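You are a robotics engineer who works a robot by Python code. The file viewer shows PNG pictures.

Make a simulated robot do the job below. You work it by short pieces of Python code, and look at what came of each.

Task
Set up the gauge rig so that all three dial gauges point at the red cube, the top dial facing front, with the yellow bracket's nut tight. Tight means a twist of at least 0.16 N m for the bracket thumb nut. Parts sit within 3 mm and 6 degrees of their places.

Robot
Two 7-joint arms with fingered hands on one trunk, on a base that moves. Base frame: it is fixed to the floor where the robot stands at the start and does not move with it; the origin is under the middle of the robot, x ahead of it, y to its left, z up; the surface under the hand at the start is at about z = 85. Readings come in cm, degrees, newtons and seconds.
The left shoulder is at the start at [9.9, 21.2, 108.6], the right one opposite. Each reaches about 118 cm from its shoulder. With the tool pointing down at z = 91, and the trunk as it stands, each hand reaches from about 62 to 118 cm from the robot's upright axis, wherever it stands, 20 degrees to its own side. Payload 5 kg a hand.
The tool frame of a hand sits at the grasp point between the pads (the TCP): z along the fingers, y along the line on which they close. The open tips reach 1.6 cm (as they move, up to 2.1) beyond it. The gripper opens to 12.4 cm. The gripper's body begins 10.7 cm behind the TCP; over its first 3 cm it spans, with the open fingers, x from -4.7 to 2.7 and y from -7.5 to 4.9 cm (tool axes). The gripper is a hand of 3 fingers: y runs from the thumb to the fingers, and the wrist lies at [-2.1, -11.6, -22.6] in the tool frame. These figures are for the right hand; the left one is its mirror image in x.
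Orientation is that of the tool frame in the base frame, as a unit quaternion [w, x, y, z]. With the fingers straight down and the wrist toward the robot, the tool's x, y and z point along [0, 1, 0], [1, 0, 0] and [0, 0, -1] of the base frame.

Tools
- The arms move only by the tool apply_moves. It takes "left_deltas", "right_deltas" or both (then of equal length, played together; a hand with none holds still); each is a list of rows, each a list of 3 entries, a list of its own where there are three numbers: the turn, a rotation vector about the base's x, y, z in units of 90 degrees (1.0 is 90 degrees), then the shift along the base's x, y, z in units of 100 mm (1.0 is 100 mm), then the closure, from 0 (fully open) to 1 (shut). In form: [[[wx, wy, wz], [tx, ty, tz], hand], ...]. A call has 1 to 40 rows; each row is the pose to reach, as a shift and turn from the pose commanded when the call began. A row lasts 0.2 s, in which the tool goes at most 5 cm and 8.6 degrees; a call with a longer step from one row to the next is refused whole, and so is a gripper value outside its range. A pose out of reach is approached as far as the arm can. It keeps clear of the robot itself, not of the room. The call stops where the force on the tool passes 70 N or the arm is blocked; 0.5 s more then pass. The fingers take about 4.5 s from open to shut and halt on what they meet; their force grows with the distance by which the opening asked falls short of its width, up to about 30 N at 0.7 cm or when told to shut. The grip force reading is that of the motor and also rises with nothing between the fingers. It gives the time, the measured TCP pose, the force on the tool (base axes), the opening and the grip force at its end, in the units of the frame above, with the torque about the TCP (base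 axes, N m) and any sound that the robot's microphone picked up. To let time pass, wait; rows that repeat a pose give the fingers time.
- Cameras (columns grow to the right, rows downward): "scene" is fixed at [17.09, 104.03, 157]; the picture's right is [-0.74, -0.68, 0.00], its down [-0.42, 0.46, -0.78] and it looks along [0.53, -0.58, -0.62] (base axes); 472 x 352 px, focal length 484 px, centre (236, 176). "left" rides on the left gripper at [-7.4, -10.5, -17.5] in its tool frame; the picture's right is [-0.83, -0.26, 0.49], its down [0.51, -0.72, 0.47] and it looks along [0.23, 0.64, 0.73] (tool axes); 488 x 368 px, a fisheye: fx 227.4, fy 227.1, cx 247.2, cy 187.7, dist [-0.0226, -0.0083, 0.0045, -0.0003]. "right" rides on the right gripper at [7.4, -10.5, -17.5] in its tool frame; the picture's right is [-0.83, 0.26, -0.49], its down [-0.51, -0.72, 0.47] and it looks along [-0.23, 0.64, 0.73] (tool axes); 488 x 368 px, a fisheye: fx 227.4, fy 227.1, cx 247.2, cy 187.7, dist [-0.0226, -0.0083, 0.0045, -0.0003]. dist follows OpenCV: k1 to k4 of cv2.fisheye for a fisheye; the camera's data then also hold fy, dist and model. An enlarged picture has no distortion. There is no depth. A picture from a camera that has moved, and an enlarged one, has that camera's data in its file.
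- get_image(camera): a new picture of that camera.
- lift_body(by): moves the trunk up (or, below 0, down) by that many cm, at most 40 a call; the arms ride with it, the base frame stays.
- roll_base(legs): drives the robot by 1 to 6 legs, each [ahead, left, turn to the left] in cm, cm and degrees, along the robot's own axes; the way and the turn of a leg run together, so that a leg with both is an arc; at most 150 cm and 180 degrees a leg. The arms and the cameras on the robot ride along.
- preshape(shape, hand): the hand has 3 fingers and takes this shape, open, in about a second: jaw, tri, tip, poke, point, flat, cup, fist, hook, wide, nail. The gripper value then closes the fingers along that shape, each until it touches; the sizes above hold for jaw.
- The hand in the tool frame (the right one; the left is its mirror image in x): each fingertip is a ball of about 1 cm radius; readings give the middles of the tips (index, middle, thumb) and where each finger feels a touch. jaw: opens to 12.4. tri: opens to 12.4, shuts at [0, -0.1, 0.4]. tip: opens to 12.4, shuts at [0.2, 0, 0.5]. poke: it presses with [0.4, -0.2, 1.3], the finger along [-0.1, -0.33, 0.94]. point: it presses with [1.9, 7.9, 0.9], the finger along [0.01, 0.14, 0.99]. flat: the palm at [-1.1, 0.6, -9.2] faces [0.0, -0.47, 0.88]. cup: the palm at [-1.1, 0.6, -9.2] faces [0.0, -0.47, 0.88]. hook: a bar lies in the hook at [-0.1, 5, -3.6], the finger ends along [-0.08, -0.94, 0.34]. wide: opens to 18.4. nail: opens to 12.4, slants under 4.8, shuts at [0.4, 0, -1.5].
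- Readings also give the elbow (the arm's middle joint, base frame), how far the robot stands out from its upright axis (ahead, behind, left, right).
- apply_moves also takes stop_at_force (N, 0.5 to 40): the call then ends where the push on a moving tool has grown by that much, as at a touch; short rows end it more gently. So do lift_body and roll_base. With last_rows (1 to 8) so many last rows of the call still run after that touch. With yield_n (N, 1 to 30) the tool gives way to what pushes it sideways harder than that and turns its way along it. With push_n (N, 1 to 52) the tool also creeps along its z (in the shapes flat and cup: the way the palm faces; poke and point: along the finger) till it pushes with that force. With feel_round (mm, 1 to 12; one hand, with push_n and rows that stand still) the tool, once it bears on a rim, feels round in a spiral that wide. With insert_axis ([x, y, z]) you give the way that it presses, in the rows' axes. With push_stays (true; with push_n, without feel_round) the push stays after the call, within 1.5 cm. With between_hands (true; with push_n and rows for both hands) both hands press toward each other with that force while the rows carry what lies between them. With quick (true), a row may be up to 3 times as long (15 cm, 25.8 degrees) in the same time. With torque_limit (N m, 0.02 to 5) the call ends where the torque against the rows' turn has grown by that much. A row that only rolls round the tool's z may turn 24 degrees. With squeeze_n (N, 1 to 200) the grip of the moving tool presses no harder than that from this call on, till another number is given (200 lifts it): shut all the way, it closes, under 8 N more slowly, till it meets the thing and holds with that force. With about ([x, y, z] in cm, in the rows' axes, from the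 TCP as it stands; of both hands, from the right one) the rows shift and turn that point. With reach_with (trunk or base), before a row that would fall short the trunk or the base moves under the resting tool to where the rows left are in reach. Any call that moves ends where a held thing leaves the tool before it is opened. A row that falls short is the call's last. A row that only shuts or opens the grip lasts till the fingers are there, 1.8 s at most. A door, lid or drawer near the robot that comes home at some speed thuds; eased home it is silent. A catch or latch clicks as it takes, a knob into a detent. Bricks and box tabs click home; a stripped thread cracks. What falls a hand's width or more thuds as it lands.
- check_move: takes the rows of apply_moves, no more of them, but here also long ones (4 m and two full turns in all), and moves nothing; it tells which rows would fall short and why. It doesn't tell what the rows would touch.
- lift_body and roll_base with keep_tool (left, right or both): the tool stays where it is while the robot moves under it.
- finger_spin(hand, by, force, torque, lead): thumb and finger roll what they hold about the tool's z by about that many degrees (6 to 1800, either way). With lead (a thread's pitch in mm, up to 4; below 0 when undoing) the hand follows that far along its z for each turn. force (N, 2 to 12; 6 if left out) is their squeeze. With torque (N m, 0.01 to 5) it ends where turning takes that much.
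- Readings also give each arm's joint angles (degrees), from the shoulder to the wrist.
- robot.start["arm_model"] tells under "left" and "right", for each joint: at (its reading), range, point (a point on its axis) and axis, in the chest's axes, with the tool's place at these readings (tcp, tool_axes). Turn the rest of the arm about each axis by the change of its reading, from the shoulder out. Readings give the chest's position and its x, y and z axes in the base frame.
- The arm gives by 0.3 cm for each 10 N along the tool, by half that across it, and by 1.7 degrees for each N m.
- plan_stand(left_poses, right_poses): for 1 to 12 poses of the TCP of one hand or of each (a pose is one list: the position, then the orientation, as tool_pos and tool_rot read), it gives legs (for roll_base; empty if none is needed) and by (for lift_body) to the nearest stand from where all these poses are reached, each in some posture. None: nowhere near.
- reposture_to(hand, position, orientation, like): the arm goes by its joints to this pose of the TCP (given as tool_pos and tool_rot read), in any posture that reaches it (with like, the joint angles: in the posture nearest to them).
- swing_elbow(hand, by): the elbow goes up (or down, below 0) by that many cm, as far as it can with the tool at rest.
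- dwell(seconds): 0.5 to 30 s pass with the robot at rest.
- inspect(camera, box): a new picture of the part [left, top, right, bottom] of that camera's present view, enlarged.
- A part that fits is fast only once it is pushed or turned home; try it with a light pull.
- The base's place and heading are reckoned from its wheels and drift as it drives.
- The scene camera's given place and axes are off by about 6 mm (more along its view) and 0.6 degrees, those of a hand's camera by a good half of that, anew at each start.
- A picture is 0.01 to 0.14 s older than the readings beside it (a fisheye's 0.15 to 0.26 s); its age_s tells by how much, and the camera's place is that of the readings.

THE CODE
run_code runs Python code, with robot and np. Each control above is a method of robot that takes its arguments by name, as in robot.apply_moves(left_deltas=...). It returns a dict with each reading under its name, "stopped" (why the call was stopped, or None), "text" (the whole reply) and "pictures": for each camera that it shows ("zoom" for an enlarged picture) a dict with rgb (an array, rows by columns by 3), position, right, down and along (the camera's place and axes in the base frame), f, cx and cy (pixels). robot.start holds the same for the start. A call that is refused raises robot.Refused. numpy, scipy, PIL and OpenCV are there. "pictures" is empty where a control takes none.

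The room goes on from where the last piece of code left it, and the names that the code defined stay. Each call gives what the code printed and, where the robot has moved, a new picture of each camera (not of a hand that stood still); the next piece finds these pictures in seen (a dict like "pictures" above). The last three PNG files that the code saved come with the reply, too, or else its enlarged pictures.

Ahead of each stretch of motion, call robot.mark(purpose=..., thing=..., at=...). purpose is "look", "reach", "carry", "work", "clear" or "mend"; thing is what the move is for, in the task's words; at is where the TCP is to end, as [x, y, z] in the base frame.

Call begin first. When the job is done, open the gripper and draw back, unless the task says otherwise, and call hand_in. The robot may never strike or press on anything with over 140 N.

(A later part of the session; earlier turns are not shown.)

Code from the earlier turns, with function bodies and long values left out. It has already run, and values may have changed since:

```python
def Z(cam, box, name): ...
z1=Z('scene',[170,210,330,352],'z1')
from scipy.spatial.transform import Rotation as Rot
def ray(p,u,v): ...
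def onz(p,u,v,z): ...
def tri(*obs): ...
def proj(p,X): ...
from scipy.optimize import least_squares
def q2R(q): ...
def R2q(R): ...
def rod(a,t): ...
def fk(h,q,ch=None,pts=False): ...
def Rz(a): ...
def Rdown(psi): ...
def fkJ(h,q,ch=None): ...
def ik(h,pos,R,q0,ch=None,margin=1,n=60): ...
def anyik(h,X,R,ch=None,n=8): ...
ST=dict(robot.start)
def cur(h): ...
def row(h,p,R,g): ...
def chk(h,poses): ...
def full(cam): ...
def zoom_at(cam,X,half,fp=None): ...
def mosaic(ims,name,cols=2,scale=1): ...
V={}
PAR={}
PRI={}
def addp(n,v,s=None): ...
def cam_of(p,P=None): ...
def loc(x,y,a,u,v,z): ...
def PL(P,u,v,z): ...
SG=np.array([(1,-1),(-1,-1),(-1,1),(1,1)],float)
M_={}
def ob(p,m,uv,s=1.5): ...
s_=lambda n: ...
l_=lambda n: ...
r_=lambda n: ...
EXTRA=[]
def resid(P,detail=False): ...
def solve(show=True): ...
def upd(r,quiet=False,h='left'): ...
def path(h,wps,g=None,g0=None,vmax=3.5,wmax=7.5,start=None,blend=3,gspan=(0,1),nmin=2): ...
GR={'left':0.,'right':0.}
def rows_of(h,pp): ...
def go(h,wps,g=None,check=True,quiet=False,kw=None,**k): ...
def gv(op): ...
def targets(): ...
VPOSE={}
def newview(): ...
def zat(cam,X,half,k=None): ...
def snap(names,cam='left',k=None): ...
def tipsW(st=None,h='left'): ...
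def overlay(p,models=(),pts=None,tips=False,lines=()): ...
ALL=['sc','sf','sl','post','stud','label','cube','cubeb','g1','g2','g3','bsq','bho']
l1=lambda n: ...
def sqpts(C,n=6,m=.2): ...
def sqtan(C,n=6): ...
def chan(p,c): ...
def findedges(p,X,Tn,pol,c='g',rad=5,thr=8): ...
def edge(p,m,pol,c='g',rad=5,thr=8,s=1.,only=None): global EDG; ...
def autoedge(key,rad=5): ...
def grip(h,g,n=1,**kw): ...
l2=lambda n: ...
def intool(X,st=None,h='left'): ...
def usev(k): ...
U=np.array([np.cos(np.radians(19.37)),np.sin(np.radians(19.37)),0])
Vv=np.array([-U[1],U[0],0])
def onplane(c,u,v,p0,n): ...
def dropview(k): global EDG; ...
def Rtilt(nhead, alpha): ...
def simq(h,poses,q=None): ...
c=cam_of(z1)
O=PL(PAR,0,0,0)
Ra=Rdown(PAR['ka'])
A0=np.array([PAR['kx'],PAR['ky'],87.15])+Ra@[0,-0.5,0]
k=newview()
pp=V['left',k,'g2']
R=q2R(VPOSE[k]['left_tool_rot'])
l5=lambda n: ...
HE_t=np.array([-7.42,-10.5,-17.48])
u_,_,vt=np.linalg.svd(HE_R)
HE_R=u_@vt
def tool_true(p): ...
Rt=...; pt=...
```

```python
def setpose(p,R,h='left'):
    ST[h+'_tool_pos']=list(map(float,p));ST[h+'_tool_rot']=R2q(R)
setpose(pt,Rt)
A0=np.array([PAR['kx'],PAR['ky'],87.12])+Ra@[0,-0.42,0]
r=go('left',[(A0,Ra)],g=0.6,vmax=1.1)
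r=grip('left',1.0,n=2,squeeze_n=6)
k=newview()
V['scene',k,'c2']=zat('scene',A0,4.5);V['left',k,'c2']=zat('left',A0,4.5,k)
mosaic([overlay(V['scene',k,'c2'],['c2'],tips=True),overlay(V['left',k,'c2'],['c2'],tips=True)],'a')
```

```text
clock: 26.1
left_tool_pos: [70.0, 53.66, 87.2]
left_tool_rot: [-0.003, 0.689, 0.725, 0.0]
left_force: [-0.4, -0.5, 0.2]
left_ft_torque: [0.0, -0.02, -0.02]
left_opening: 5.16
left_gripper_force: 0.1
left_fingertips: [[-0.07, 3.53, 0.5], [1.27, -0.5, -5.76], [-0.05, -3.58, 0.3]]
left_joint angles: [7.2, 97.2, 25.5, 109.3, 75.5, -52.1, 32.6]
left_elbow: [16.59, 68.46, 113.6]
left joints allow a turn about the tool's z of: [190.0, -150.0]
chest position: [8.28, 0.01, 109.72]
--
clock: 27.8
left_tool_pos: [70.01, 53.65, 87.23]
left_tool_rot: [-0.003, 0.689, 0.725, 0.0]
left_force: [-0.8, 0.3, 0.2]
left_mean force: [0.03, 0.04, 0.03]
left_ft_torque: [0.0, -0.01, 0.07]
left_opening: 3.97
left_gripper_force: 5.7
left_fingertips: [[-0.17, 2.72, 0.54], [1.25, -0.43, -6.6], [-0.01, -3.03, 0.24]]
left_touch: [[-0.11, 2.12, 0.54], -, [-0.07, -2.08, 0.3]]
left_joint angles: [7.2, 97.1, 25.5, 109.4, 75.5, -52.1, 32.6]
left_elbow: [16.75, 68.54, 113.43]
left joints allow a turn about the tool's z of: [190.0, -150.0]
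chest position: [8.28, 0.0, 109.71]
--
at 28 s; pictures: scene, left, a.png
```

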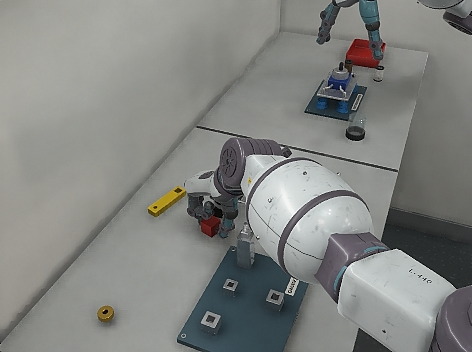

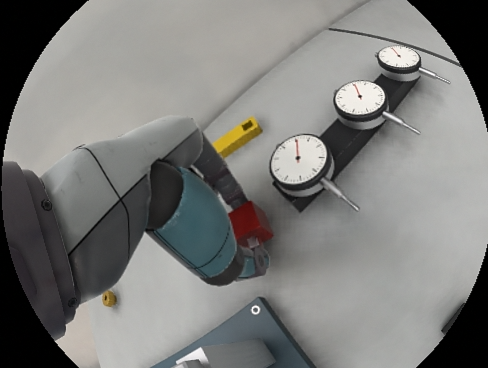

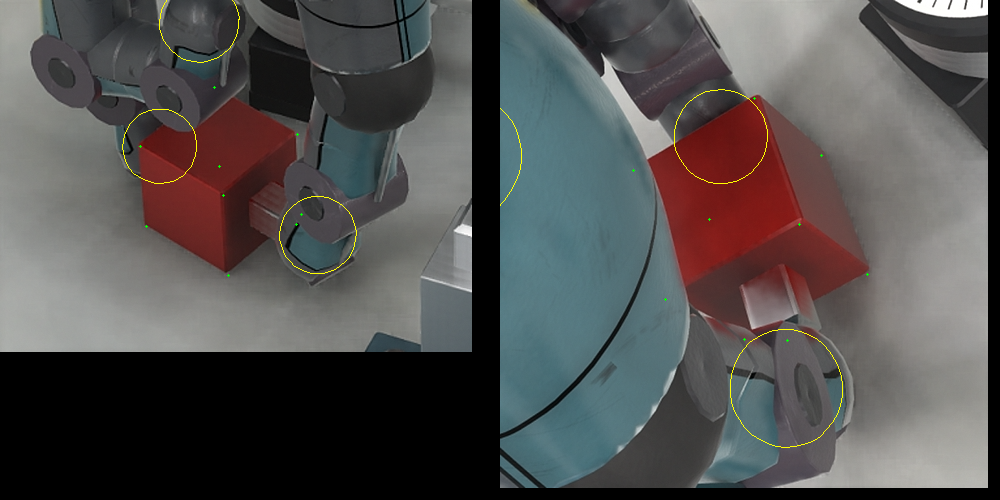

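```python
p0,R=cur('left');Rb=Rdown(49.3);K1=p0+6*Vv+1*U
robot.mark(purpose='mend',thing='red cube',at=K1.tolist())
r=go('left',[(p0+[0,0,.6],Ra,.5),(K1+[0,0,.6],Rb),(K1+[0,0,-.02],Rb,.4)],vmax=1.5,wmax=6)
assert r['stopped'] is None
r=grip('left',0.58)
Kc=K1+Rb@[0,0.6,0];Kc[2]=86.7
Rg=Rtilt(229.3,40);G=Kc-Rg@[-0.05,0,0.4]
r=go('left',[(K1+[0,0,2.8],Rdown(42),1.4),(G+[0,0,2.8],Rg)],g=0.62,vmax=2)
k=newview()
V['scene',k,'c2']=zat('scene',Kc,4.5);V['left',k,'c2']=zat('left',Kc,4.5,k)
mosaic([overlay(V['scene',k,'c2'],pts=[Kc],tips=True),overlay(V['left',k,'c2'],pts=[Kc],tips=True)],'a')
```

```text
clock: 30.6
left_tool_pos: [68.89, 59.41, 86.96]
left_tool_rot: [0.0, 0.349, 0.937, 0.0]
left_force: [0.5, -0.3, -1.7]
left_ft_torque: [0.02, 0.01, -0.01]
left_opening: 3.98
left_gripper_force: 5.7
left_fingertips: [[-0.17, 2.72, 0.54], [1.2, -0.31, -7.12], [-0.01, -3.03, 0.24]]
left_touch: [[-0.08, 2.15, 0.56], -, [-0.01, -2.03, 0.31]]
left_joint angles: [3.3, 102.0, 26.7, 110.1, 59.9, -73.0, 83.5]
left_elbow: [18.96, 67.44, 116.89]
left joints allow a turn about the tool's z of: [230.0, -130.0]
chest position: [8.29, -0.02, 109.76]
--
clock: 32.0
left_tool_pos: [68.89, 59.41, 87.0]
left_tool_rot: [0.0, 0.349, 0.937, 0.0]
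left_force: [0.3, -0.2, -0.4]
left_mean force: [-0.15, 0.19, -0.47]
left_ft_torque: [0.0, -0.02, 0.0]
left_opening: 5.1
left_gripper_force: 0.0
left_fingertips: [[0.0, 3.52, 0.5], [1.12, -0.5, -5.91], [0.0, -3.59, 0.34]]
left_joint angles: [3.4, 102.0, 26.7, 110.1, 59.9, -73.1, 83.4]
left_elbow: [18.96, 67.44, 116.89]
left joints allow a turn about the tool's z of: [230.0, -130.0]
chest position: [8.27, 0.0, 109.76]
--
clock: 35.6
left_tool_pos: [69.64, 60.46, 89.91]
left_tool_rot: [0.145, 0.855, 0.392, -0.307]
left_force: [0.2, 0.3, -0.2]
left_ft_torque: [-0.02, 0.01, -0.01]
left_opening: 4.8
left_gripper_force: 0.1
left_fingertips: [[-0.02, 3.31, 0.57], [1.3, -0.41, -5.71], [-0.08, -3.44, 0.31]]
left_joint angles: [-33.8, 113.1, 50.8, 54.3, 160.4, -89.0, -50.4]
left_elbow: [30.7, 64.21, 114.1]
left joints allow a turn about the tool's z of: [30.0, -170.0]
chest position: [8.27, 0.01, 109.7]
--
at 36 s; pictures: scene, left, a.png
```

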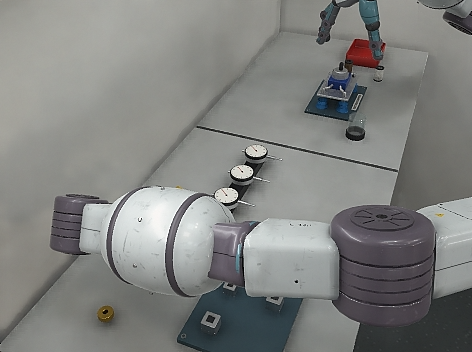

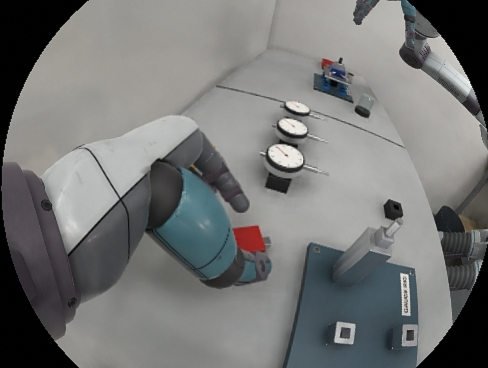

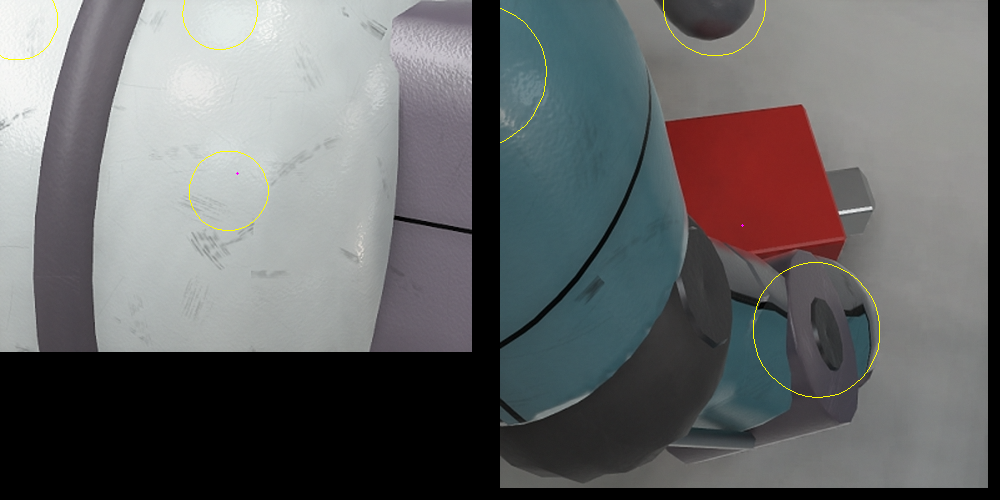

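```python
snap(['g1','g2','g3','label','sc','post'],'left',k);print(k)
mosaic([overlay(V['left',k,n],ALL) for n in('g1','label','sc','post')],'a')
```

```text
7
at 36 s; pictures: a.png
```

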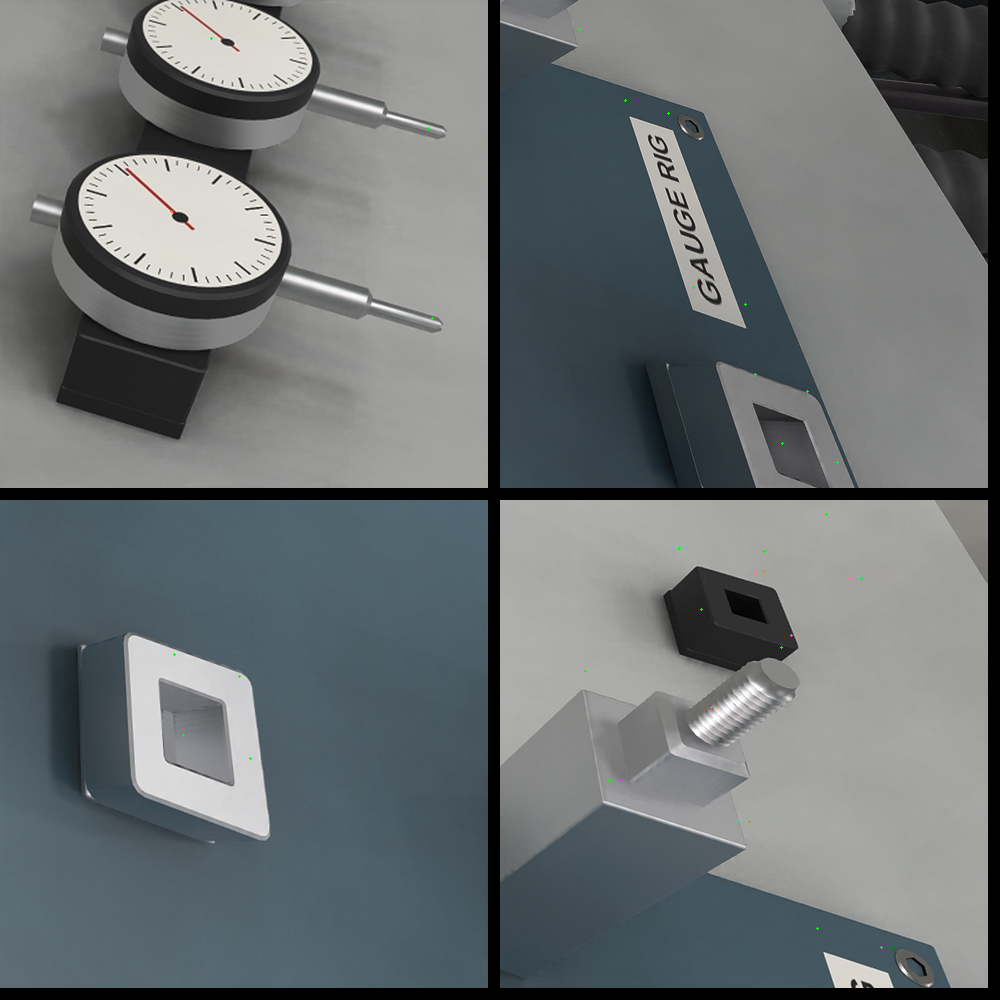

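```python
usev(7);l7=lambda n:V['left',7,n]
ob(l7('g1'),'g1',[(180,217),(443,326)]);ob(l7('g1'),'g2',[(227,42),(447,132)])
ob(l7('label'),'label',[(129,116),(172,129),(246,328),(193,310)])
ob(l7('sc'),'sc',[(158,176),(225,200),(235,288),(164,262)],2.5)
ob(l7('post'),'stud',[(280,176)]);ob(l7('post'),'post',[(82,189),None,(247,349),(104,301)],2)
for n,v in dict(mx=Kc[0],my=Kc[1],ma=49).items():addp(n,v)
M_['c3']=lambda P:np.vstack([loc(P['mx'],P['my'],P['ma'],SG[:,0]*P['ch'],SG[:,1]*P['ch'],P['kz']+P['ch'])])
ob(l7('c2'),'c3',[None,(303,104),(345,238),None],2)
solve(False)
for n in('g1','g2','g3','label'):print(autoedge(('left',7,n),5))
solve()
def vrep():
  for kk in VPOSE:
    if f'v{kk}t0' not in PAR:continue
    p=[q for key,q in V.items() if key[0]=='left' and key[1]==kk][0];pt,Rt=tool_true(p);st=VPOSE[kk]
    print(kk,[round(PAR[f'v{kk}{a}{i}'],2) for a in'tr' for i in range(3)],pt-st['left_tool_pos'],np.degrees(Rot.from_matrix(Rt@q2R(st['left_tool_rot']).T).as_rotvec()))
vrep();print(EXTRA[0](PAR),Kc)
```

```text
[17]
[10]
[9]
[24]
chi2 455.2 1384 scenet0=0.23±0.17; scener0=0.40±0.04; scenet1=-0.10±0.12; scener1=-0.20±0.09; scenet2=0.25±0.20; scener2=0.78±0.07; leftt0=-0.22±0.07; leftr0=-0.31±0.06; leftt1=0.27±0.09; leftr1=-0.32±0.07; leftt2=0.62±0.09; leftr2=-0.06±0.08; rightt0=-0.09±0.12; rightr0=-0.07±0.13; rightt1=0.14±0.12; rightr1=0.25±0.12; rightt2=0.28±0.12; rightr2=0.24±0.09; px=56.39±0.07; py=63.02±0.07; pa=19.37±0.10; z0=86.08±0.09; zc=87.87±0.09; hc=0.55±0.00; oc=1.10±0.01; df=8.43±0.02; dl=8.42±0.02; zs=88.47±0.09; hs=0.65±0.00; os=1.29±0.00; dp=7.22±0.02; hp=1.27±0.01; zp=93.54±0.09; zst=96.63±0.10; lu=-10.01±0.02; lv=-6.23±0.01; lw=0.80±0.00; ll=3.01±0.01; g1x=72.85±0.07; g1y=46.48±0.06; g2x=75.83±0.07; g2y=38.00±0.06; g3x=78.83±0.07; g3y=29.50±0.06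; zg=89.18±0.09; ga=19.40±0.15; gt=6.85±0.02; gtz=0.90±0.02; rf=2.51±0.00; cx=53.94±0.07; cy=39.81±0.06; cz=89.68±0.10; ca=19.56±0.36; ch=1.48±0.01; bx=84.64±0.08; by=50.19±0.06; bz=86.31±0.10; ba=4.32±0.35; bh=0.72±0.01; br=0.43±20.00; bw=1.20±20.00; kx=70.70±0.07; ky=53.55±0.06; kz=86.44±0.10; ka=2.84±0.34; kp=2.63±0.04; nx=69.24±0.10; ny=81.28±0.10; nz=86.79±0.11; mx=69.70±0.08; my=59.90±0.08; ma=48.44±1.10
1 [-0.08, 0.0, -0.0, 0.01, 0.05, 0.22] [-0.01  -0.032 -0.061] [-0.02   0.02  -0.063]
2 [0.01, -0.01, 0.16, 0.07, 0.15, 0.12] [ 0.114 -0.01  -0.171] [-0.008 -0.047 -0.188]
0 [0.01, -0.03, -0.08, 0.04, 0.1, 0.16] [ 0.009 -0.023  0.025] [-0.062  0.117 -0.23 ]
4 [-0.01, 0.05, -0.11, -0.01, 0.18, 0.1] [ 0.075  0.004 -0.045] [-0.036  0.048 -0.304]
5 [0.04, 0.07, 0.01, 0.08, 0.17, 0.08] [-0.032  0.062  0.065] [ 0.059  0.146 -0.219]
7 [0.03, -0.07, 0.03, -0.24, -0.68, -0.68] [ 0.156 -0.017 -0.049] [0.198 0.183 0.871]
3.8739140081122168 [69.355 60.097 86.7  ]
at 36 s; pictures: none, as the robot has not moved
```

```python
r=upd(robot.dwell(seconds=0.5))
k=snap(['g1','g2','g3','label','sc','post']);print(k)
V['left',k,'c2']=zat('left',Kc,4.5,k)
mosaic([overlay(V['left',k,n],ALL+['c3']) for n in('g1','label','sc','post','c2')],'a',cols=3)
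```

```text
clock: 36.1
left_tool_pos: [69.64, 60.42, 89.89]
left_tool_rot: [0.144, 0.854, 0.392, -0.309]
left_force: [-0.2, 0.3, -0.6]
left_mean force: [-0.07, -0.44, -0.44]
left_ft_torque: [-0.01, 0.0, 0.0]
left_opening: 4.8
left_gripper_force: 0.1
left_fingertips: [[-0.02, 3.31, 0.57], [1.3, -0.41, -5.71], [-0.08, -3.44, 0.31]]
left_joint angles: [-33.8, 113.2, 50.8, 54.3, 160.4, -89.0, -50.3]
left_elbow: [30.85, 63.95, 113.9]
chest position: [8.29, 0.0, 109.7]
--
8
at 36 s; pictures: scene, a.png
```

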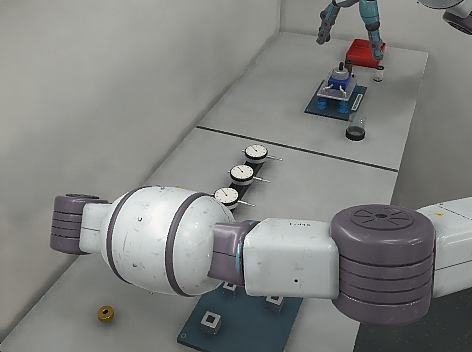

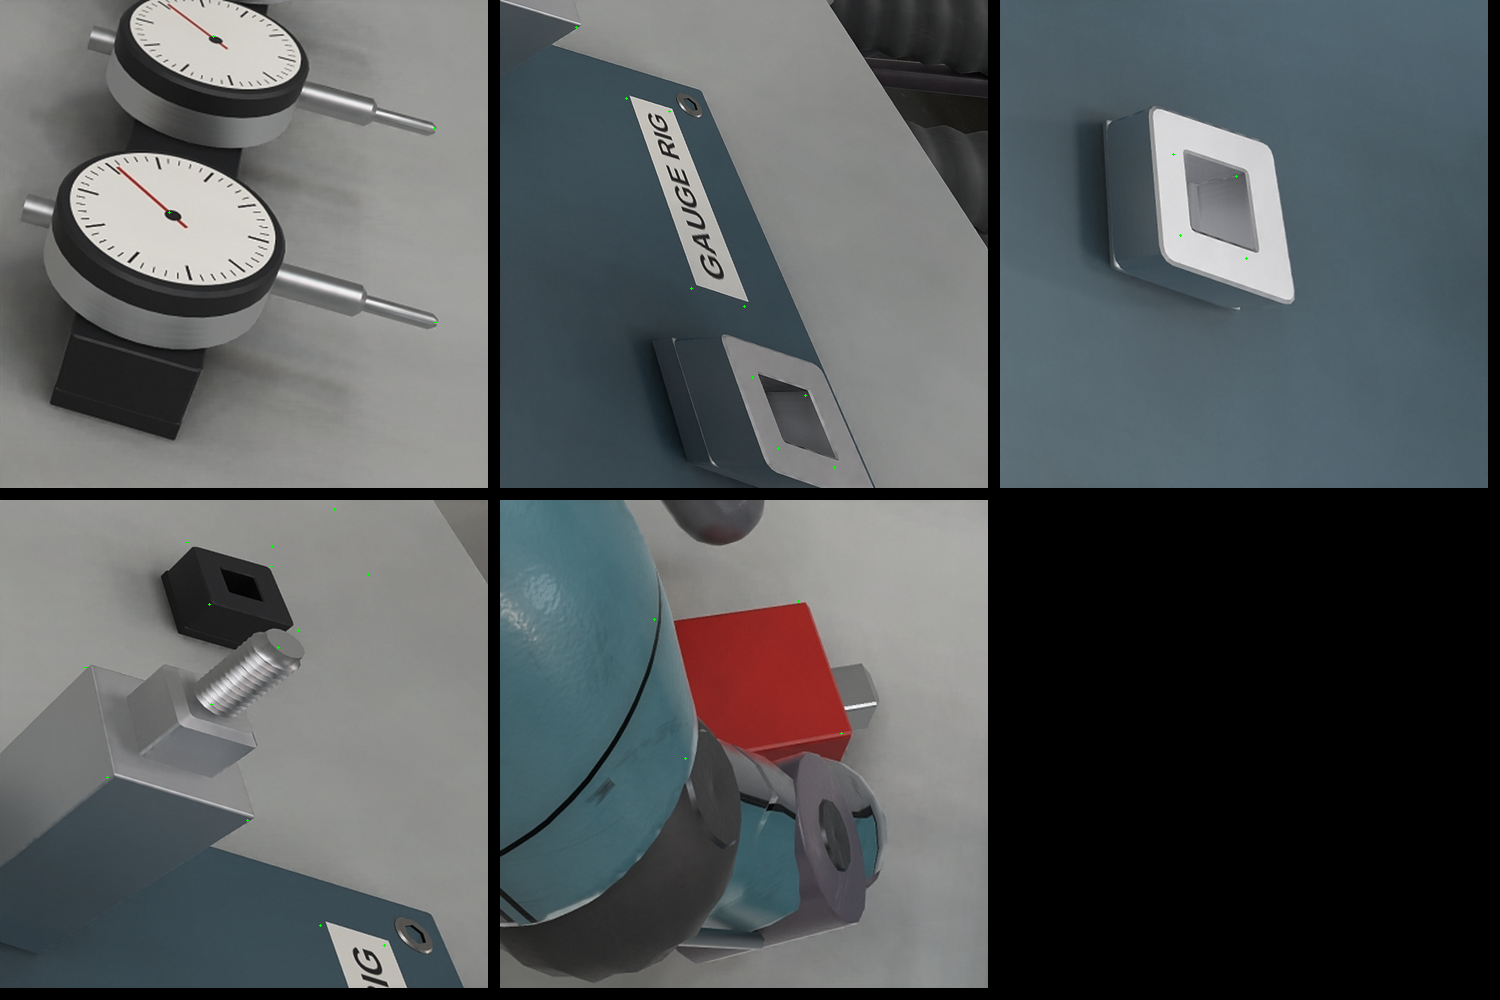

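```python
dropview(7);usev(8);l8=lambda n:V['left',8,n]
for kk in(1,5):
    for i in range(3):PRI[f'v{kk}t{i}']=(0,.2);PRI[f'v{kk}r{i}']=(0,.3)
ob(l8('g1'),'g1',[(173,215),(439,323)]);ob(l8('g1'),'g2',[(215,40),(436,130)])
ob(l8('label'),'label',[(129,95),(172,108),(249,302),(195,284)])
ob(l8('sc'),'sc',[(182,148),(250,172),(260,254),(190,229)],2.5)
ob(l8('post'),'stud',[(285,144)]);ob(l8('post'),'post',[(91,165),None,(254,318),(113,274)],2)
ob(l8('c2'),'c3',[None,(306,102),(352,232),None],2)
solve(False)
for n in('g1','g2','g3','label'):print(autoedge(('left',8,n),5))
solve();vrep();print(EXTRA[0](PAR),Kc)
```

```text
[24]
[24]
[24]
[24]
chi2 277.6 1420 scenet0=0.18±0.17; scener0=0.34±0.04; scenet1=-0.28±0.12; scener1=-0.09±0.09; scenet2=0.29±0.22; scener2=0.76±0.07; leftt0=-0.30±0.08; leftr0=-0.25±0.06; leftt1=0.28±0.09; leftr1=-0.06±0.08; leftt2=0.49±0.10; leftr2=0.14±0.09; rightt0=-0.06±0.13; rightr0=-0.19±0.13; rightt1=0.17±0.12; rightr1=0.29±0.12; rightt2=0.11±0.13; rightr2=0.28±0.10; px=56.29±0.07; py=62.95±0.08; pa=19.31±0.10; z0=86.26±0.09; zc=88.03±0.09; hc=0.55±0.00; oc=1.10±0.01; df=8.41±0.02; dl=8.42±0.02; zs=88.64±0.09; hs=0.65±0.00; os=1.29±0.01; dp=7.20±0.02; hp=1.27±0.01; zp=93.70±0.09; zst=96.80±0.10; lu=-10.00±0.02; lv=-6.22±0.01; lw=0.80±0.00; ll=3.00±0.01; g1x=72.73±0.07; g1y=46.41±0.06; g2x=75.69±0.07; g2y=37.93±0.06; g3x=78.67±0.08; g3y=29.43±0.06; zg=89.29±0.09; ga=19.27±0.15; gt=6.85±0.02; gtz=0.90±0.02; rf=2.51±0.01; cx=53.80±0.06; cy=39.79±0.06; cz=89.85±0.10; ca=19.42±0.36; ch=1.47±0.01; bx=84.51±0.08; by=50.09±0.07; bz=86.40±0.10; ba=4.28±0.35; bh=0.72±0.01; br=0.43±20.00; bw=1.20±20.00; kx=70.59±0.07; ky=53.47±0.07; kz=86.56±0.10; ka=2.75±0.33; kp=2.63±0.04; nx=69.23±0.10; ny=81.13±0.11; nz=86.81±0.11; mx=69.54±0.08; my=59.83±0.08; ma=49.17±1.13
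1 [-0.1, 0.02, -0.04, -0.07, -0.09, 0.14] [-0.073  0.016 -0.022] [0.049 0.025 0.102]
2 [-0.02, 0.02, 0.11, -0.0, 0.03, 0.05] [ 0.037  0.04  -0.129] [ 0.056 -0.036 -0.041]
0 [0.01, -0.04, -0.04, -0.01, -0.03, 0.02] [0.039 0.029 0.013] [-0.039  0.055 -0.047]
4 [-0.02, 0.06, -0.07, -0.06, 0.07, -0.01] [ 0.066  0.056 -0.061] [-0.001  0.017 -0.147]
5 [0.1, 0.13, 0.04, 0.17, 0.08, -0.08] [-0.033  0.044  0.005] [ 0.    -0.011 -0.102]
8 [0.02, -0.04, 0.0, 0.03, -0.07, -0.05] [-0.04  -0.059 -0.041] [-0.139 -0.069  0.006]
2.223491981686685 [69.355 60.097 86.7  ]
at 36 s; pictures: none, as the robot has not moved
```

```python
def Rx(a): return Rot.from_euler('x',a,degrees=True).as_matrix()
setpose(*tool_true(l8('g1')))
Kc=np.array([PAR['mx'],PAR['my'],PAR['kz']]);Rg=Rtilt(229.2,40)@Rx(-2.5);G=Kc-Rg@[-0.07,0,0.5]
robot.mark(purpose='mend',thing='red cube',at=G.tolist())
r=go('left',[(G+[0,0,1.6],Rg),(G,Rg)],g=0.68,vmax=1.1)
r=grip('left',1.0,n=2,squeeze_n=12)
k=snap(['g1','g2','label']);V['left',k,'c2']=zat('left',Kc,4,k)
mosaic([overlay(V['left',k,'c2'],['c3'],tips=True)],'a',cols=1)
```

```text
clock: 37.4
left_tool_pos: [69.69, 60.16, 86.9]
left_tool_rot: [0.159, 0.851, 0.397, -0.305]
left_force: [0.3, -0.7, 0.1]
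left_ft_torque: [0.01, 0.02, -0.03]
left_opening: 3.88
left_gripper_force: 0.1
left_fingertips: [[-0.11, 2.94, 0.53], [1.31, -0.52, -5.72], [0.01, -3.14, 0.4]]
left_joint angles: [-40.5, 111.5, 58.2, 55.1, 158.6, -86.8, -50.5]
left_elbow: [30.34, 64.41, 111.09]
left joints allow a turn about the tool's z of: [30.0, -180.0]
chest position: [8.29, 0.1, 109.67]
--
clock: 39.1
left_tool_pos: [69.69, 60.16, 86.9]
left_tool_rot: [0.159, 0.851, 0.398, -0.304]
left_force: [-0.2, -0.4, -0.4]
left_mean force: [-0.18, 0.06, 0.04]
left_ft_torque: [-0.02, -0.02, 0.01]
left_opening: 2.43
left_gripper_force: 12.2
left_fingertips: [[-0.22, 1.98, 0.53], [1.21, -0.41, -6.71], [0.02, -2.51, 0.32]]
left_touch: [[-0.26, 1.3, 0.54], -, [0.01, -1.71, 0.37]]
left_joint angles: [-40.5, 111.5, 58.2, 55.1, 158.6, -86.8, -50.5]
left_elbow: [30.25, 64.48, 111.23]
left joints allow a turn about the tool's z of: [30.0, -180.0]
chest position: [8.29, 0.1, 109.67]
--
at 39 s; pictures: scene, left, a.png
```

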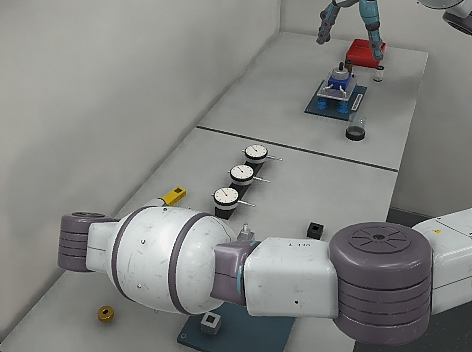

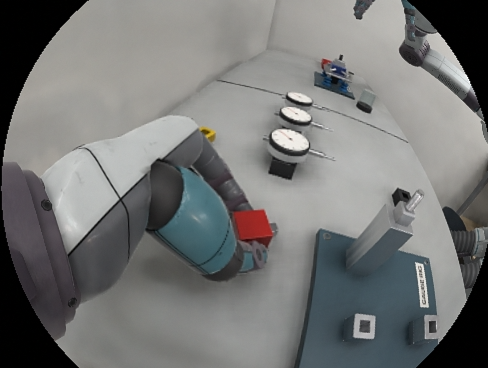

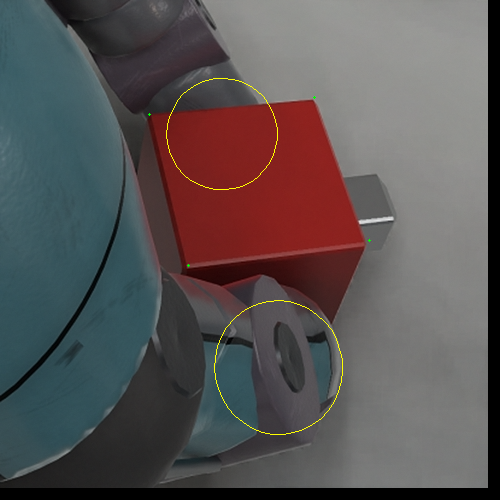

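```python
st=VPOSE[6];c=cam_of(V['scene',6,'c2']);p6=np.array(st['left_tool_pos']);R6=q2R(st['left_tool_rot'])
print('index DIP',intool(onplane(c,110,104,p6+R6@[0.9,0,0],R6[:,0]),st),'mid PIP',intool(onplane(c,61,72,p6+R6@[2.3,0,0],R6[:,0]),st))
def settle(): return upd(robot.dwell(seconds=0.5),quiet=True)
cin=np.array([-0.1,-0.2,0.5])
Rf=Rtilt(199.3,-50)@Rx(-2.5)
def tcp_for(X,R,cin): return np.array(X)-R@cin
hov=tcp_for(PL(PAR,0,0,91.8),Rf,cin);p0,R=cur('left')
robot.mark(purpose='carry',thing='red cube',at=tcp_for(PL(PAR,0,0,89.55),Rf,cin).tolist())
r=go('left',[(p0+[0,0,2],Rg,1.2),(PL(PAR,8,-1,93.5),Rtilt(220,10)@Rx(-2.5)),(PL(PAR,1,2,94.5),Rtilt(201,-44)@Rx(-2.5)),(hov,Rf,1.3)],vmax=2,wmax=6)
settle()
k=snap(['g1','g2','g3','label','sf','post']);print(k)
V['scene',k,'h']=zat('scene',PL(PAR,0,-1,91),5);V['left',k,'h']=zat('left',PL(PAR,0,0,90.3),4,k)
mosaic([overlay(V['scene',k,'h'],ALL),overlay(V['left',k,'h'],ALL)],'a')
```

```text
index DIP [ 0.9    3.44  -1.272] mid PIP [ 2.3    3.716 -3.249]
clock: 43.7
left_tool_pos: [56.01, 62.57, 92.21]
left_tool_rot: [-0.052, 0.897, 0.142, 0.416]
left_force: [-0.9, -0.4, -0.9]
left_ft_torque: [-0.01, -0.01, 0.01]
left_opening: 2.36
left_gripper_force: 12.4
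left_fingertips: [[-0.22, 1.98, 0.53], [1.3, -0.31, -7.08], [0.02, -2.51, 0.32]]
left_touch: [[-0.25, 1.32, 0.51], -, [0.01, -1.76, 0.38]]
left_joint angles: [-12.6, 61.0, 65.7, 115.1, 108.7, -57.2, -95.5]
left_elbow: [-4.64, 64.71, 94.33]
left joints allow a turn about the tool's z of: [130.0, -50.0]
chest position: [8.29, 0.0, 109.96]
--
10
at 44 s; pictures: scene, left, a.png
```

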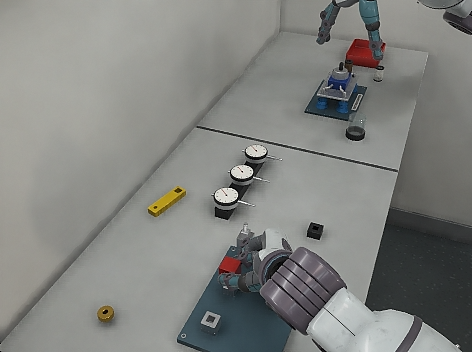

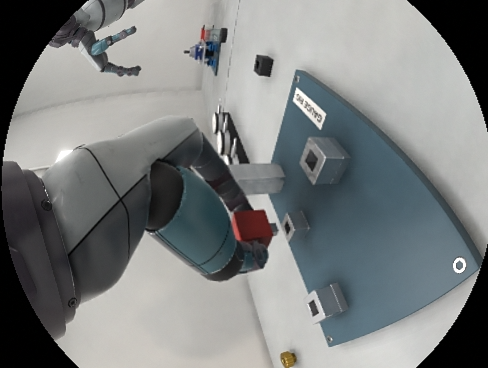

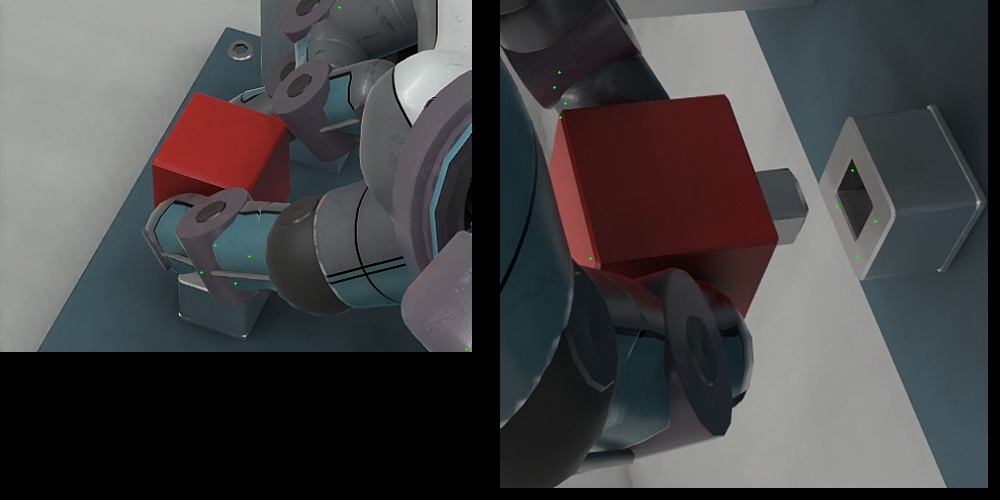

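```python
snap(['sc','sl'],'left',k)
V['scene',k,'h2']=zat('scene',PL(PAR,0,0,92.5),2.8)
mosaic([V['scene',k,'h2']]+[overlay(V['left',k,n],ALL) for n in('sc','sl','sf','label')],'a',cols=3)
```

```text
at 44 s; pictures: a.png
```

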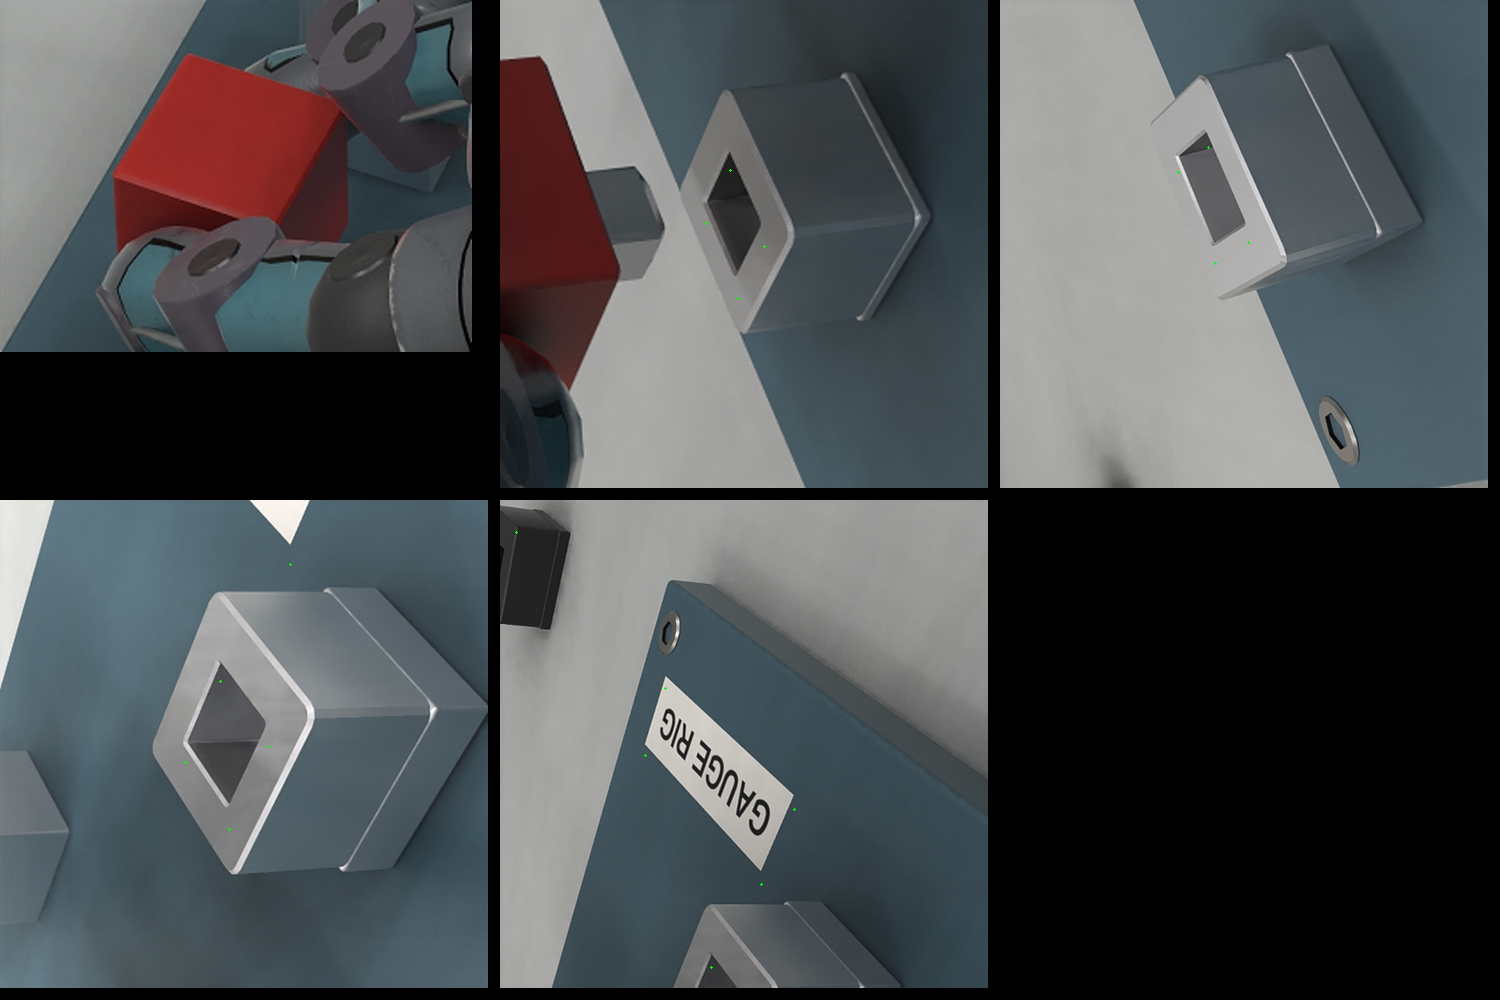

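```python
usev(10);l=lambda n:V['left',10,n]
ob(l('sc'),'sc',[(203,204),(230,150),(262,222),(236,277)],2);ob(l('sl'),'sl',[(175,157),(205,129),(246,225),(213,246)],2);ob(l('sf'),'sf',[(184,242),(219,159),(267,223),(228,308)],2)
ob(l('label'),'label',[(144,244),(165,176),(294,295),(261,371)])
solve(False);autoedge(('left',10,'label'));usev(9)
for n in('g1','g2','label'):print(autoedge(('left',9,n),7))
solve();vrep();print(EXTRA[0](PAR))
def fitpose(p0,R0_,obs,edges=(),sp=1.,sr=5.,extra=None):
    cams=[cam_of(o[0]) for o in obs];ce=[cam_of(o[0]) for o in edges]
    def pose(x): return p0+x[:3],Rot.from_rotvec(np.radians(x[3:])).as_matrix()@R0_
    def f(x):
        p,R=pose(x);out=[x[:3]/sp,x[3:]/sr]
        for c,(pp,X,uv,s) in zip(cams,obs): out.append(((proj(c,p+np.array(X,float)@R.T)-np.array(uv))/s).ravel())
        for c,(pp,X,uv,n,s) in zip(ce,edges): out.append(((proj(c,p+X@R.T)-uv)*n).sum(1)/s)
        if extra: out.append(np.atleast_1d(extra(p,R)))
        return np.concatenate(out)
    s=least_squares(f,np.zeros(6),loss='soft_l1',f_scale=1.5)
    print('dx',s.x,'sd',np.sqrt(np.diag(np.linalg.inv(s.jac.T@s.jac))),'rms',np.sqrt((s.fun**2).mean()).round(2))
    return pose(s.x)
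h=1.475
obs=[(V['scene',10,'h2'],[(h,-h,h),(h,h,h),(-h,h,h),(-h,-h,-h)],[(188,54),(114,173),(277,224),(349,226)],2),
     (l('h'),[(-h,-h,h),(-h,h,h),(-h,-h,-h),(-h,h,-h)],[(62,110),(96,266),(226,94),(279,241)],2)]
RP=Rz(PAR['pa'])
pc,Rc_=fitpose(PL(PAR,0,0,91.8),RP,obs)
print('cube rel socket',(pc-PL(PAR,0,0,PAR['zc']))@RP,'peg end',(pc+Rc_@[0,0,-2.7]-PL(PAR,0,0,PAR['zc']))@RP)
pt,Rt=tool_true(l('h'));print('in tool',(pc-pt)@Rt)
def boxlines(p,R,hx,hy,z0,z1,c=(0,0)):
    C=lambda z:p+np.c_[c[0]+SG[:,0]*hx,c[1]+SG[:,1]*hy,np.full(4,z)]@R.T
    a,b=C(z0),C(z1);return [a[[0,1,2,3,0]],b[[0,1,2,3,0]]]+[np.array([a[i],b[i]]) for i in range(4)]
Ls=boxlines(pc,Rc_,1.5,1.5,-1.5,1.5)+boxlines(pc,Rc_,.5,.5,-2.7,-1.5)
mosaic([overlay(V['scene',10,'h2'],lines=Ls),overlay(l('h'),['sc'],lines=Ls),overlay(l('sc'),['sc'],lines=Ls)],'a',cols=3)
```

```text
[24]
[24]
[24]
chi2 298.8 1560 scenet0=0.32±0.12; scener0=0.35±0.04; scenet1=-0.19±0.09; scener1=-0.12±0.07; scenet2=0.43±0.20; scener2=0.78±0.06; leftt0=-0.18±0.05; leftr0=-0.24±0.05; leftt1=0.40±0.05; leftr1=-0.06±0.06; leftt2=0.53±0.09; leftr2=0.12±0.06; rightt0=-0.10±0.11; rightr0=-0.21±0.12; rightt1=0.28±0.11; rightr1=0.30±0.12; rightt2=0.17±0.12; rightr2=0.28±0.08; px=56.22±0.05; py=62.87±0.05; pa=19.31±0.07; z0=86.16±0.05; zc=87.94±0.06; hc=0.55±0.00; oc=1.10±0.01; df=8.41±0.02; dl=8.41±0.02; zs=88.55±0.05; hs=0.65±0.00; os=1.29±0.01; dp=7.20±0.02; hp=1.27±0.01; zp=93.60±0.06; zst=96.71±0.06; lu=-9.99±0.02; lv=-6.21±0.01; lw=0.80±0.00; ll=3.00±0.01; g1x=72.66±0.04; g1y=46.34±0.04; g2x=75.61±0.05; g2y=37.87±0.05; g3x=78.59±0.06; g3y=29.37±0.05; zg=89.20±0.05; ga=19.26±0.14; gt=6.84±0.02; gtz=0.90±0.02; rf=2.51±0.00; cx=53.74±0.05; cy=39.73±0.05; cz=89.75±0.06; ca=19.41±0.35; ch=1.47±0.01; bx=84.43±0.06; by=50.02±0.06; bz=86.31±0.06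; ba=4.27±0.35; bh=0.72±0.01; br=0.43±20.00; bw=1.20±20.00; kx=70.52±0.05; ky=53.40±0.05; kz=86.47±0.06; ka=2.74±0.33; kp=2.62±0.04; nx=69.17±0.07; ny=81.03±0.09; nz=86.72±0.08; mx=69.47±0.05; my=59.76±0.07; ma=49.17±1.13
1 [-0.11, -0.01, -0.05, -0.07, -0.1, 0.16] [-0.057  0.02   0.011] [0.066 0.035 0.093]
2 [-0.04, -0.01, 0.1, 0.0, 0.01, 0.07] [ 0.053  0.046 -0.094] [ 0.076 -0.035 -0.054]
0 [0.02, -0.07, -0.03, 0.01, -0.03, 0.04] [0.069 0.005 0.019] [-0.031  0.044 -0.067]
4 [-0.02, 0.05, -0.08, -0.04, 0.07, 0.0] [ 0.082  0.054 -0.043] [ 0.008  0.005 -0.168]
5 [0.11, 0.08, 0.03, 0.18, 0.08, -0.06] [-0.005  0.015  0.04 ] [ 0.012 -0.014 -0.124]
8 [-0.01, -0.1, 0.06, 0.02, -0.08, -0.02] [ 0.034 -0.108 -0.052] [-0.119 -0.092 -0.01 ]
9 [0.05, 0.1, -0.05, 0.01, 0.03, -0.04] [ 0.013 -0.049 -0.163] [-0.018  0.074 -0.046]
10 [-0.0, 0.04, 0.0, -0.04, -0.0, -0.05] [ 0.084  0.006 -0.064] [-0.004  0.016  0.06 ]
1.266757158860981
dx [ 0.069 -0.038 -0.087  0.958  1.199 -1.456] sd [0.03  0.021 0.028 0.424 0.681 0.53 ] rms 0.63
cube rel socket [ 0.052 -0.059  3.769] peg end [0.015 0.003 1.07 ]
in tool [-0.156 -0.19   0.491]
at 44 s; pictures: a.png
```

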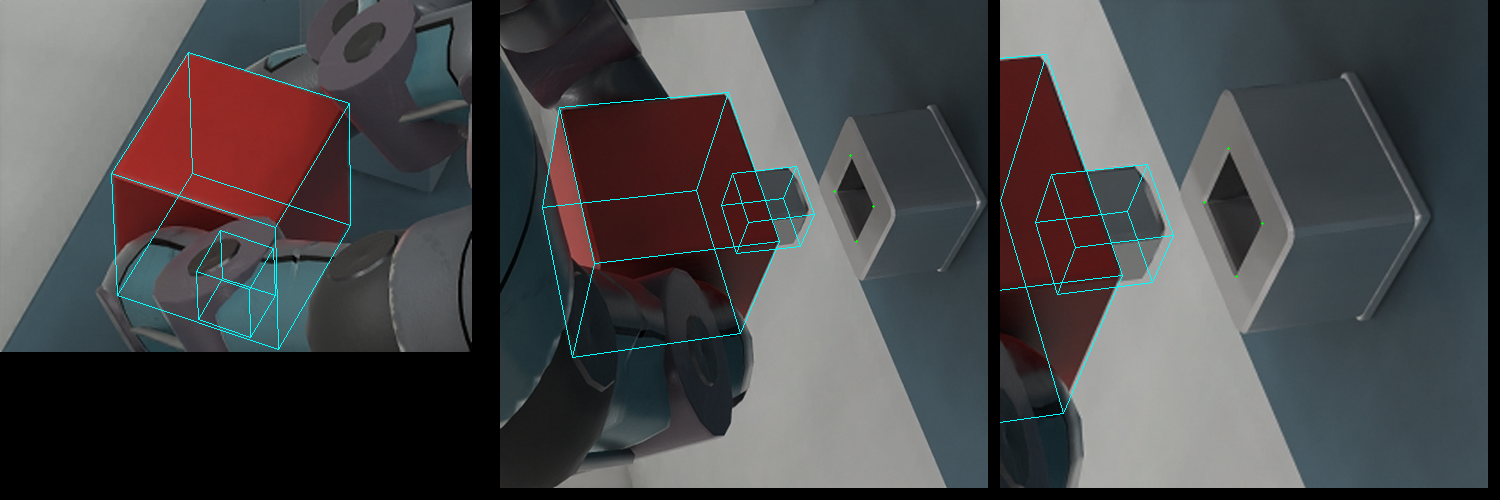

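```python
def tool_for(pt,Rt,po,Ro,pg,Rg_,frac=1.):
    dR=Rot.from_rotvec(Rot.from_matrix(Rg_@Ro.T).as_rotvec()*frac).as_matrix()
    return np.array(pg)+dR@(pt-po),dR@Rt
setpose(pt,Rt)
a,Rn=tool_for(pt,Rt,pc+Rc_@[0,0,-2.7],Rc_,PL(PAR,0,0,PAR['zc']+.35),RP,.8)
robot.mark(purpose='carry',thing='red cube',at=(a-[0,0,1.55]).tolist())
r=go('left',[(a,Rn,.3),(a-[0,0,1.65],Rn,.2)],kw=dict(stop_at_force=7))
settle();print(ST['left_mean force'])
k=snap(['label']);V['scene',k,'h']=zat('scene',PL(PAR,0,0,90),3.5);V['left',k,'h']=zat('left',PL(PAR,0,0,89),3.2,k)
Ls=boxlines(PL(PAR,0,0,PAR['zc']+1.5),RP,1.5,1.5,-1.5,1.5)
mosaic([overlay(V['scene',k,'h'],lines=Ls),overlay(V['left',k,'h'],lines=Ls)],'a')
```

```text
clock: 47.1
left_tool_pos: [56.06, 62.66, 89.79]
left_tool_rot: [-0.048, 0.891, 0.155, 0.424]
left_force: [0.6, 0.0, 1.0]
left_ft_torque: [0.0, 0.02, -0.01]
left_opening: 2.39
left_gripper_force: 12.4
left_fingertips: [[-0.22, 1.98, 0.53], [1.3, -0.31, -7.08], [0.02, -2.51, 0.32]]
left_touch: [[-0.21, 1.29, 0.51], -, [-0.04, -1.74, 0.44]]
left_joint angles: [-12.1, 59.1, 63.0, 115.6, 107.6, -54.2, -96.6]
left_elbow: [-5.41, 63.92, 92.79]
left joints allow a turn about the tool's z of: [140.0, -50.0]
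chest position: [8.27, -0.01, 109.97]
--
[-0.13, -0.54, 1.41]
at 48 s; pictures: scene, left, a.png
```

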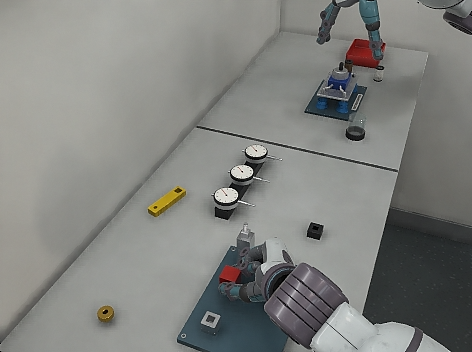

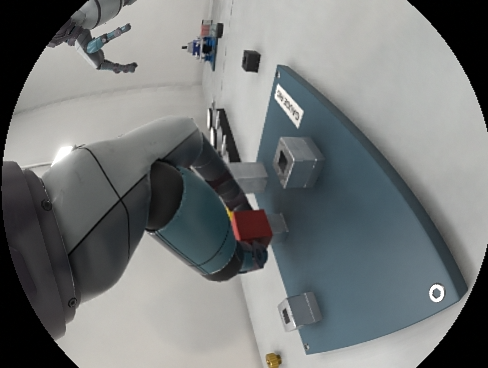

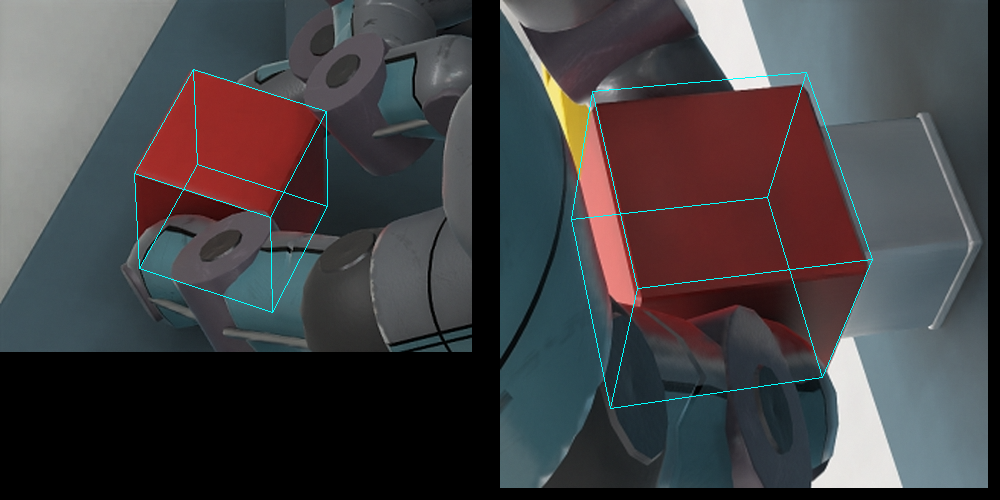

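```python
def nudge(d,n=2,hold=0,h='left',g=None,quiet=False,**kw):
    g=GR[h] if g is None else g
    rows=[[[0,0,0],(np.array(d)*(i+1)/n/10).tolist(),g] for i in range(n)]
    rows+= [rows[-1]]*hold
    GR[h]=g
    return upd(robot.apply_moves(**{h+'_deltas':rows},**kw),quiet)
robot.mark(purpose='work',thing='red cube',at=(cur('left')[0]-[0,0,.1]).tolist())
r=nudge([0,0,-.35],3,hold=2,stop_at_force=11)
p=zat('scene',PL(PAR,0,0,90),3.5);i1=overlay(p,lines=Ls)
mosaic([i1],'a')
```

```text
clock: 48.8
left_tool_pos: [55.97, 62.6, 89.85]
left_tool_rot: [-0.049, 0.89, 0.155, 0.426]
left_force: [-0.2, 0.0, 7.2]
left_mean force: [-0.1, 0.13, 6.24]
left_ft_torque: [-0.02, -0.04, 0.02]
left_opening: 2.43
left_gripper_force: 11.9
left_fingertips: [[-0.22, 1.98, 0.53], [1.3, -0.31, -7.08], [0.13, -2.34, 0.31]]
left_touch: [[-0.22, 1.36, 0.48], -, [0.05, -1.61, 0.3]]
left_joint angles: [-12.0, 59.0, 62.8, 115.6, 107.6, -54.1, -96.7]
left_elbow: [-5.28, 63.87, 92.7]
left joints allow a turn about the tool's z of: [140.0, -50.0]
chest position: [8.16, -0.07, 109.79]
--
at 49 s; pictures: scene, a.png
```

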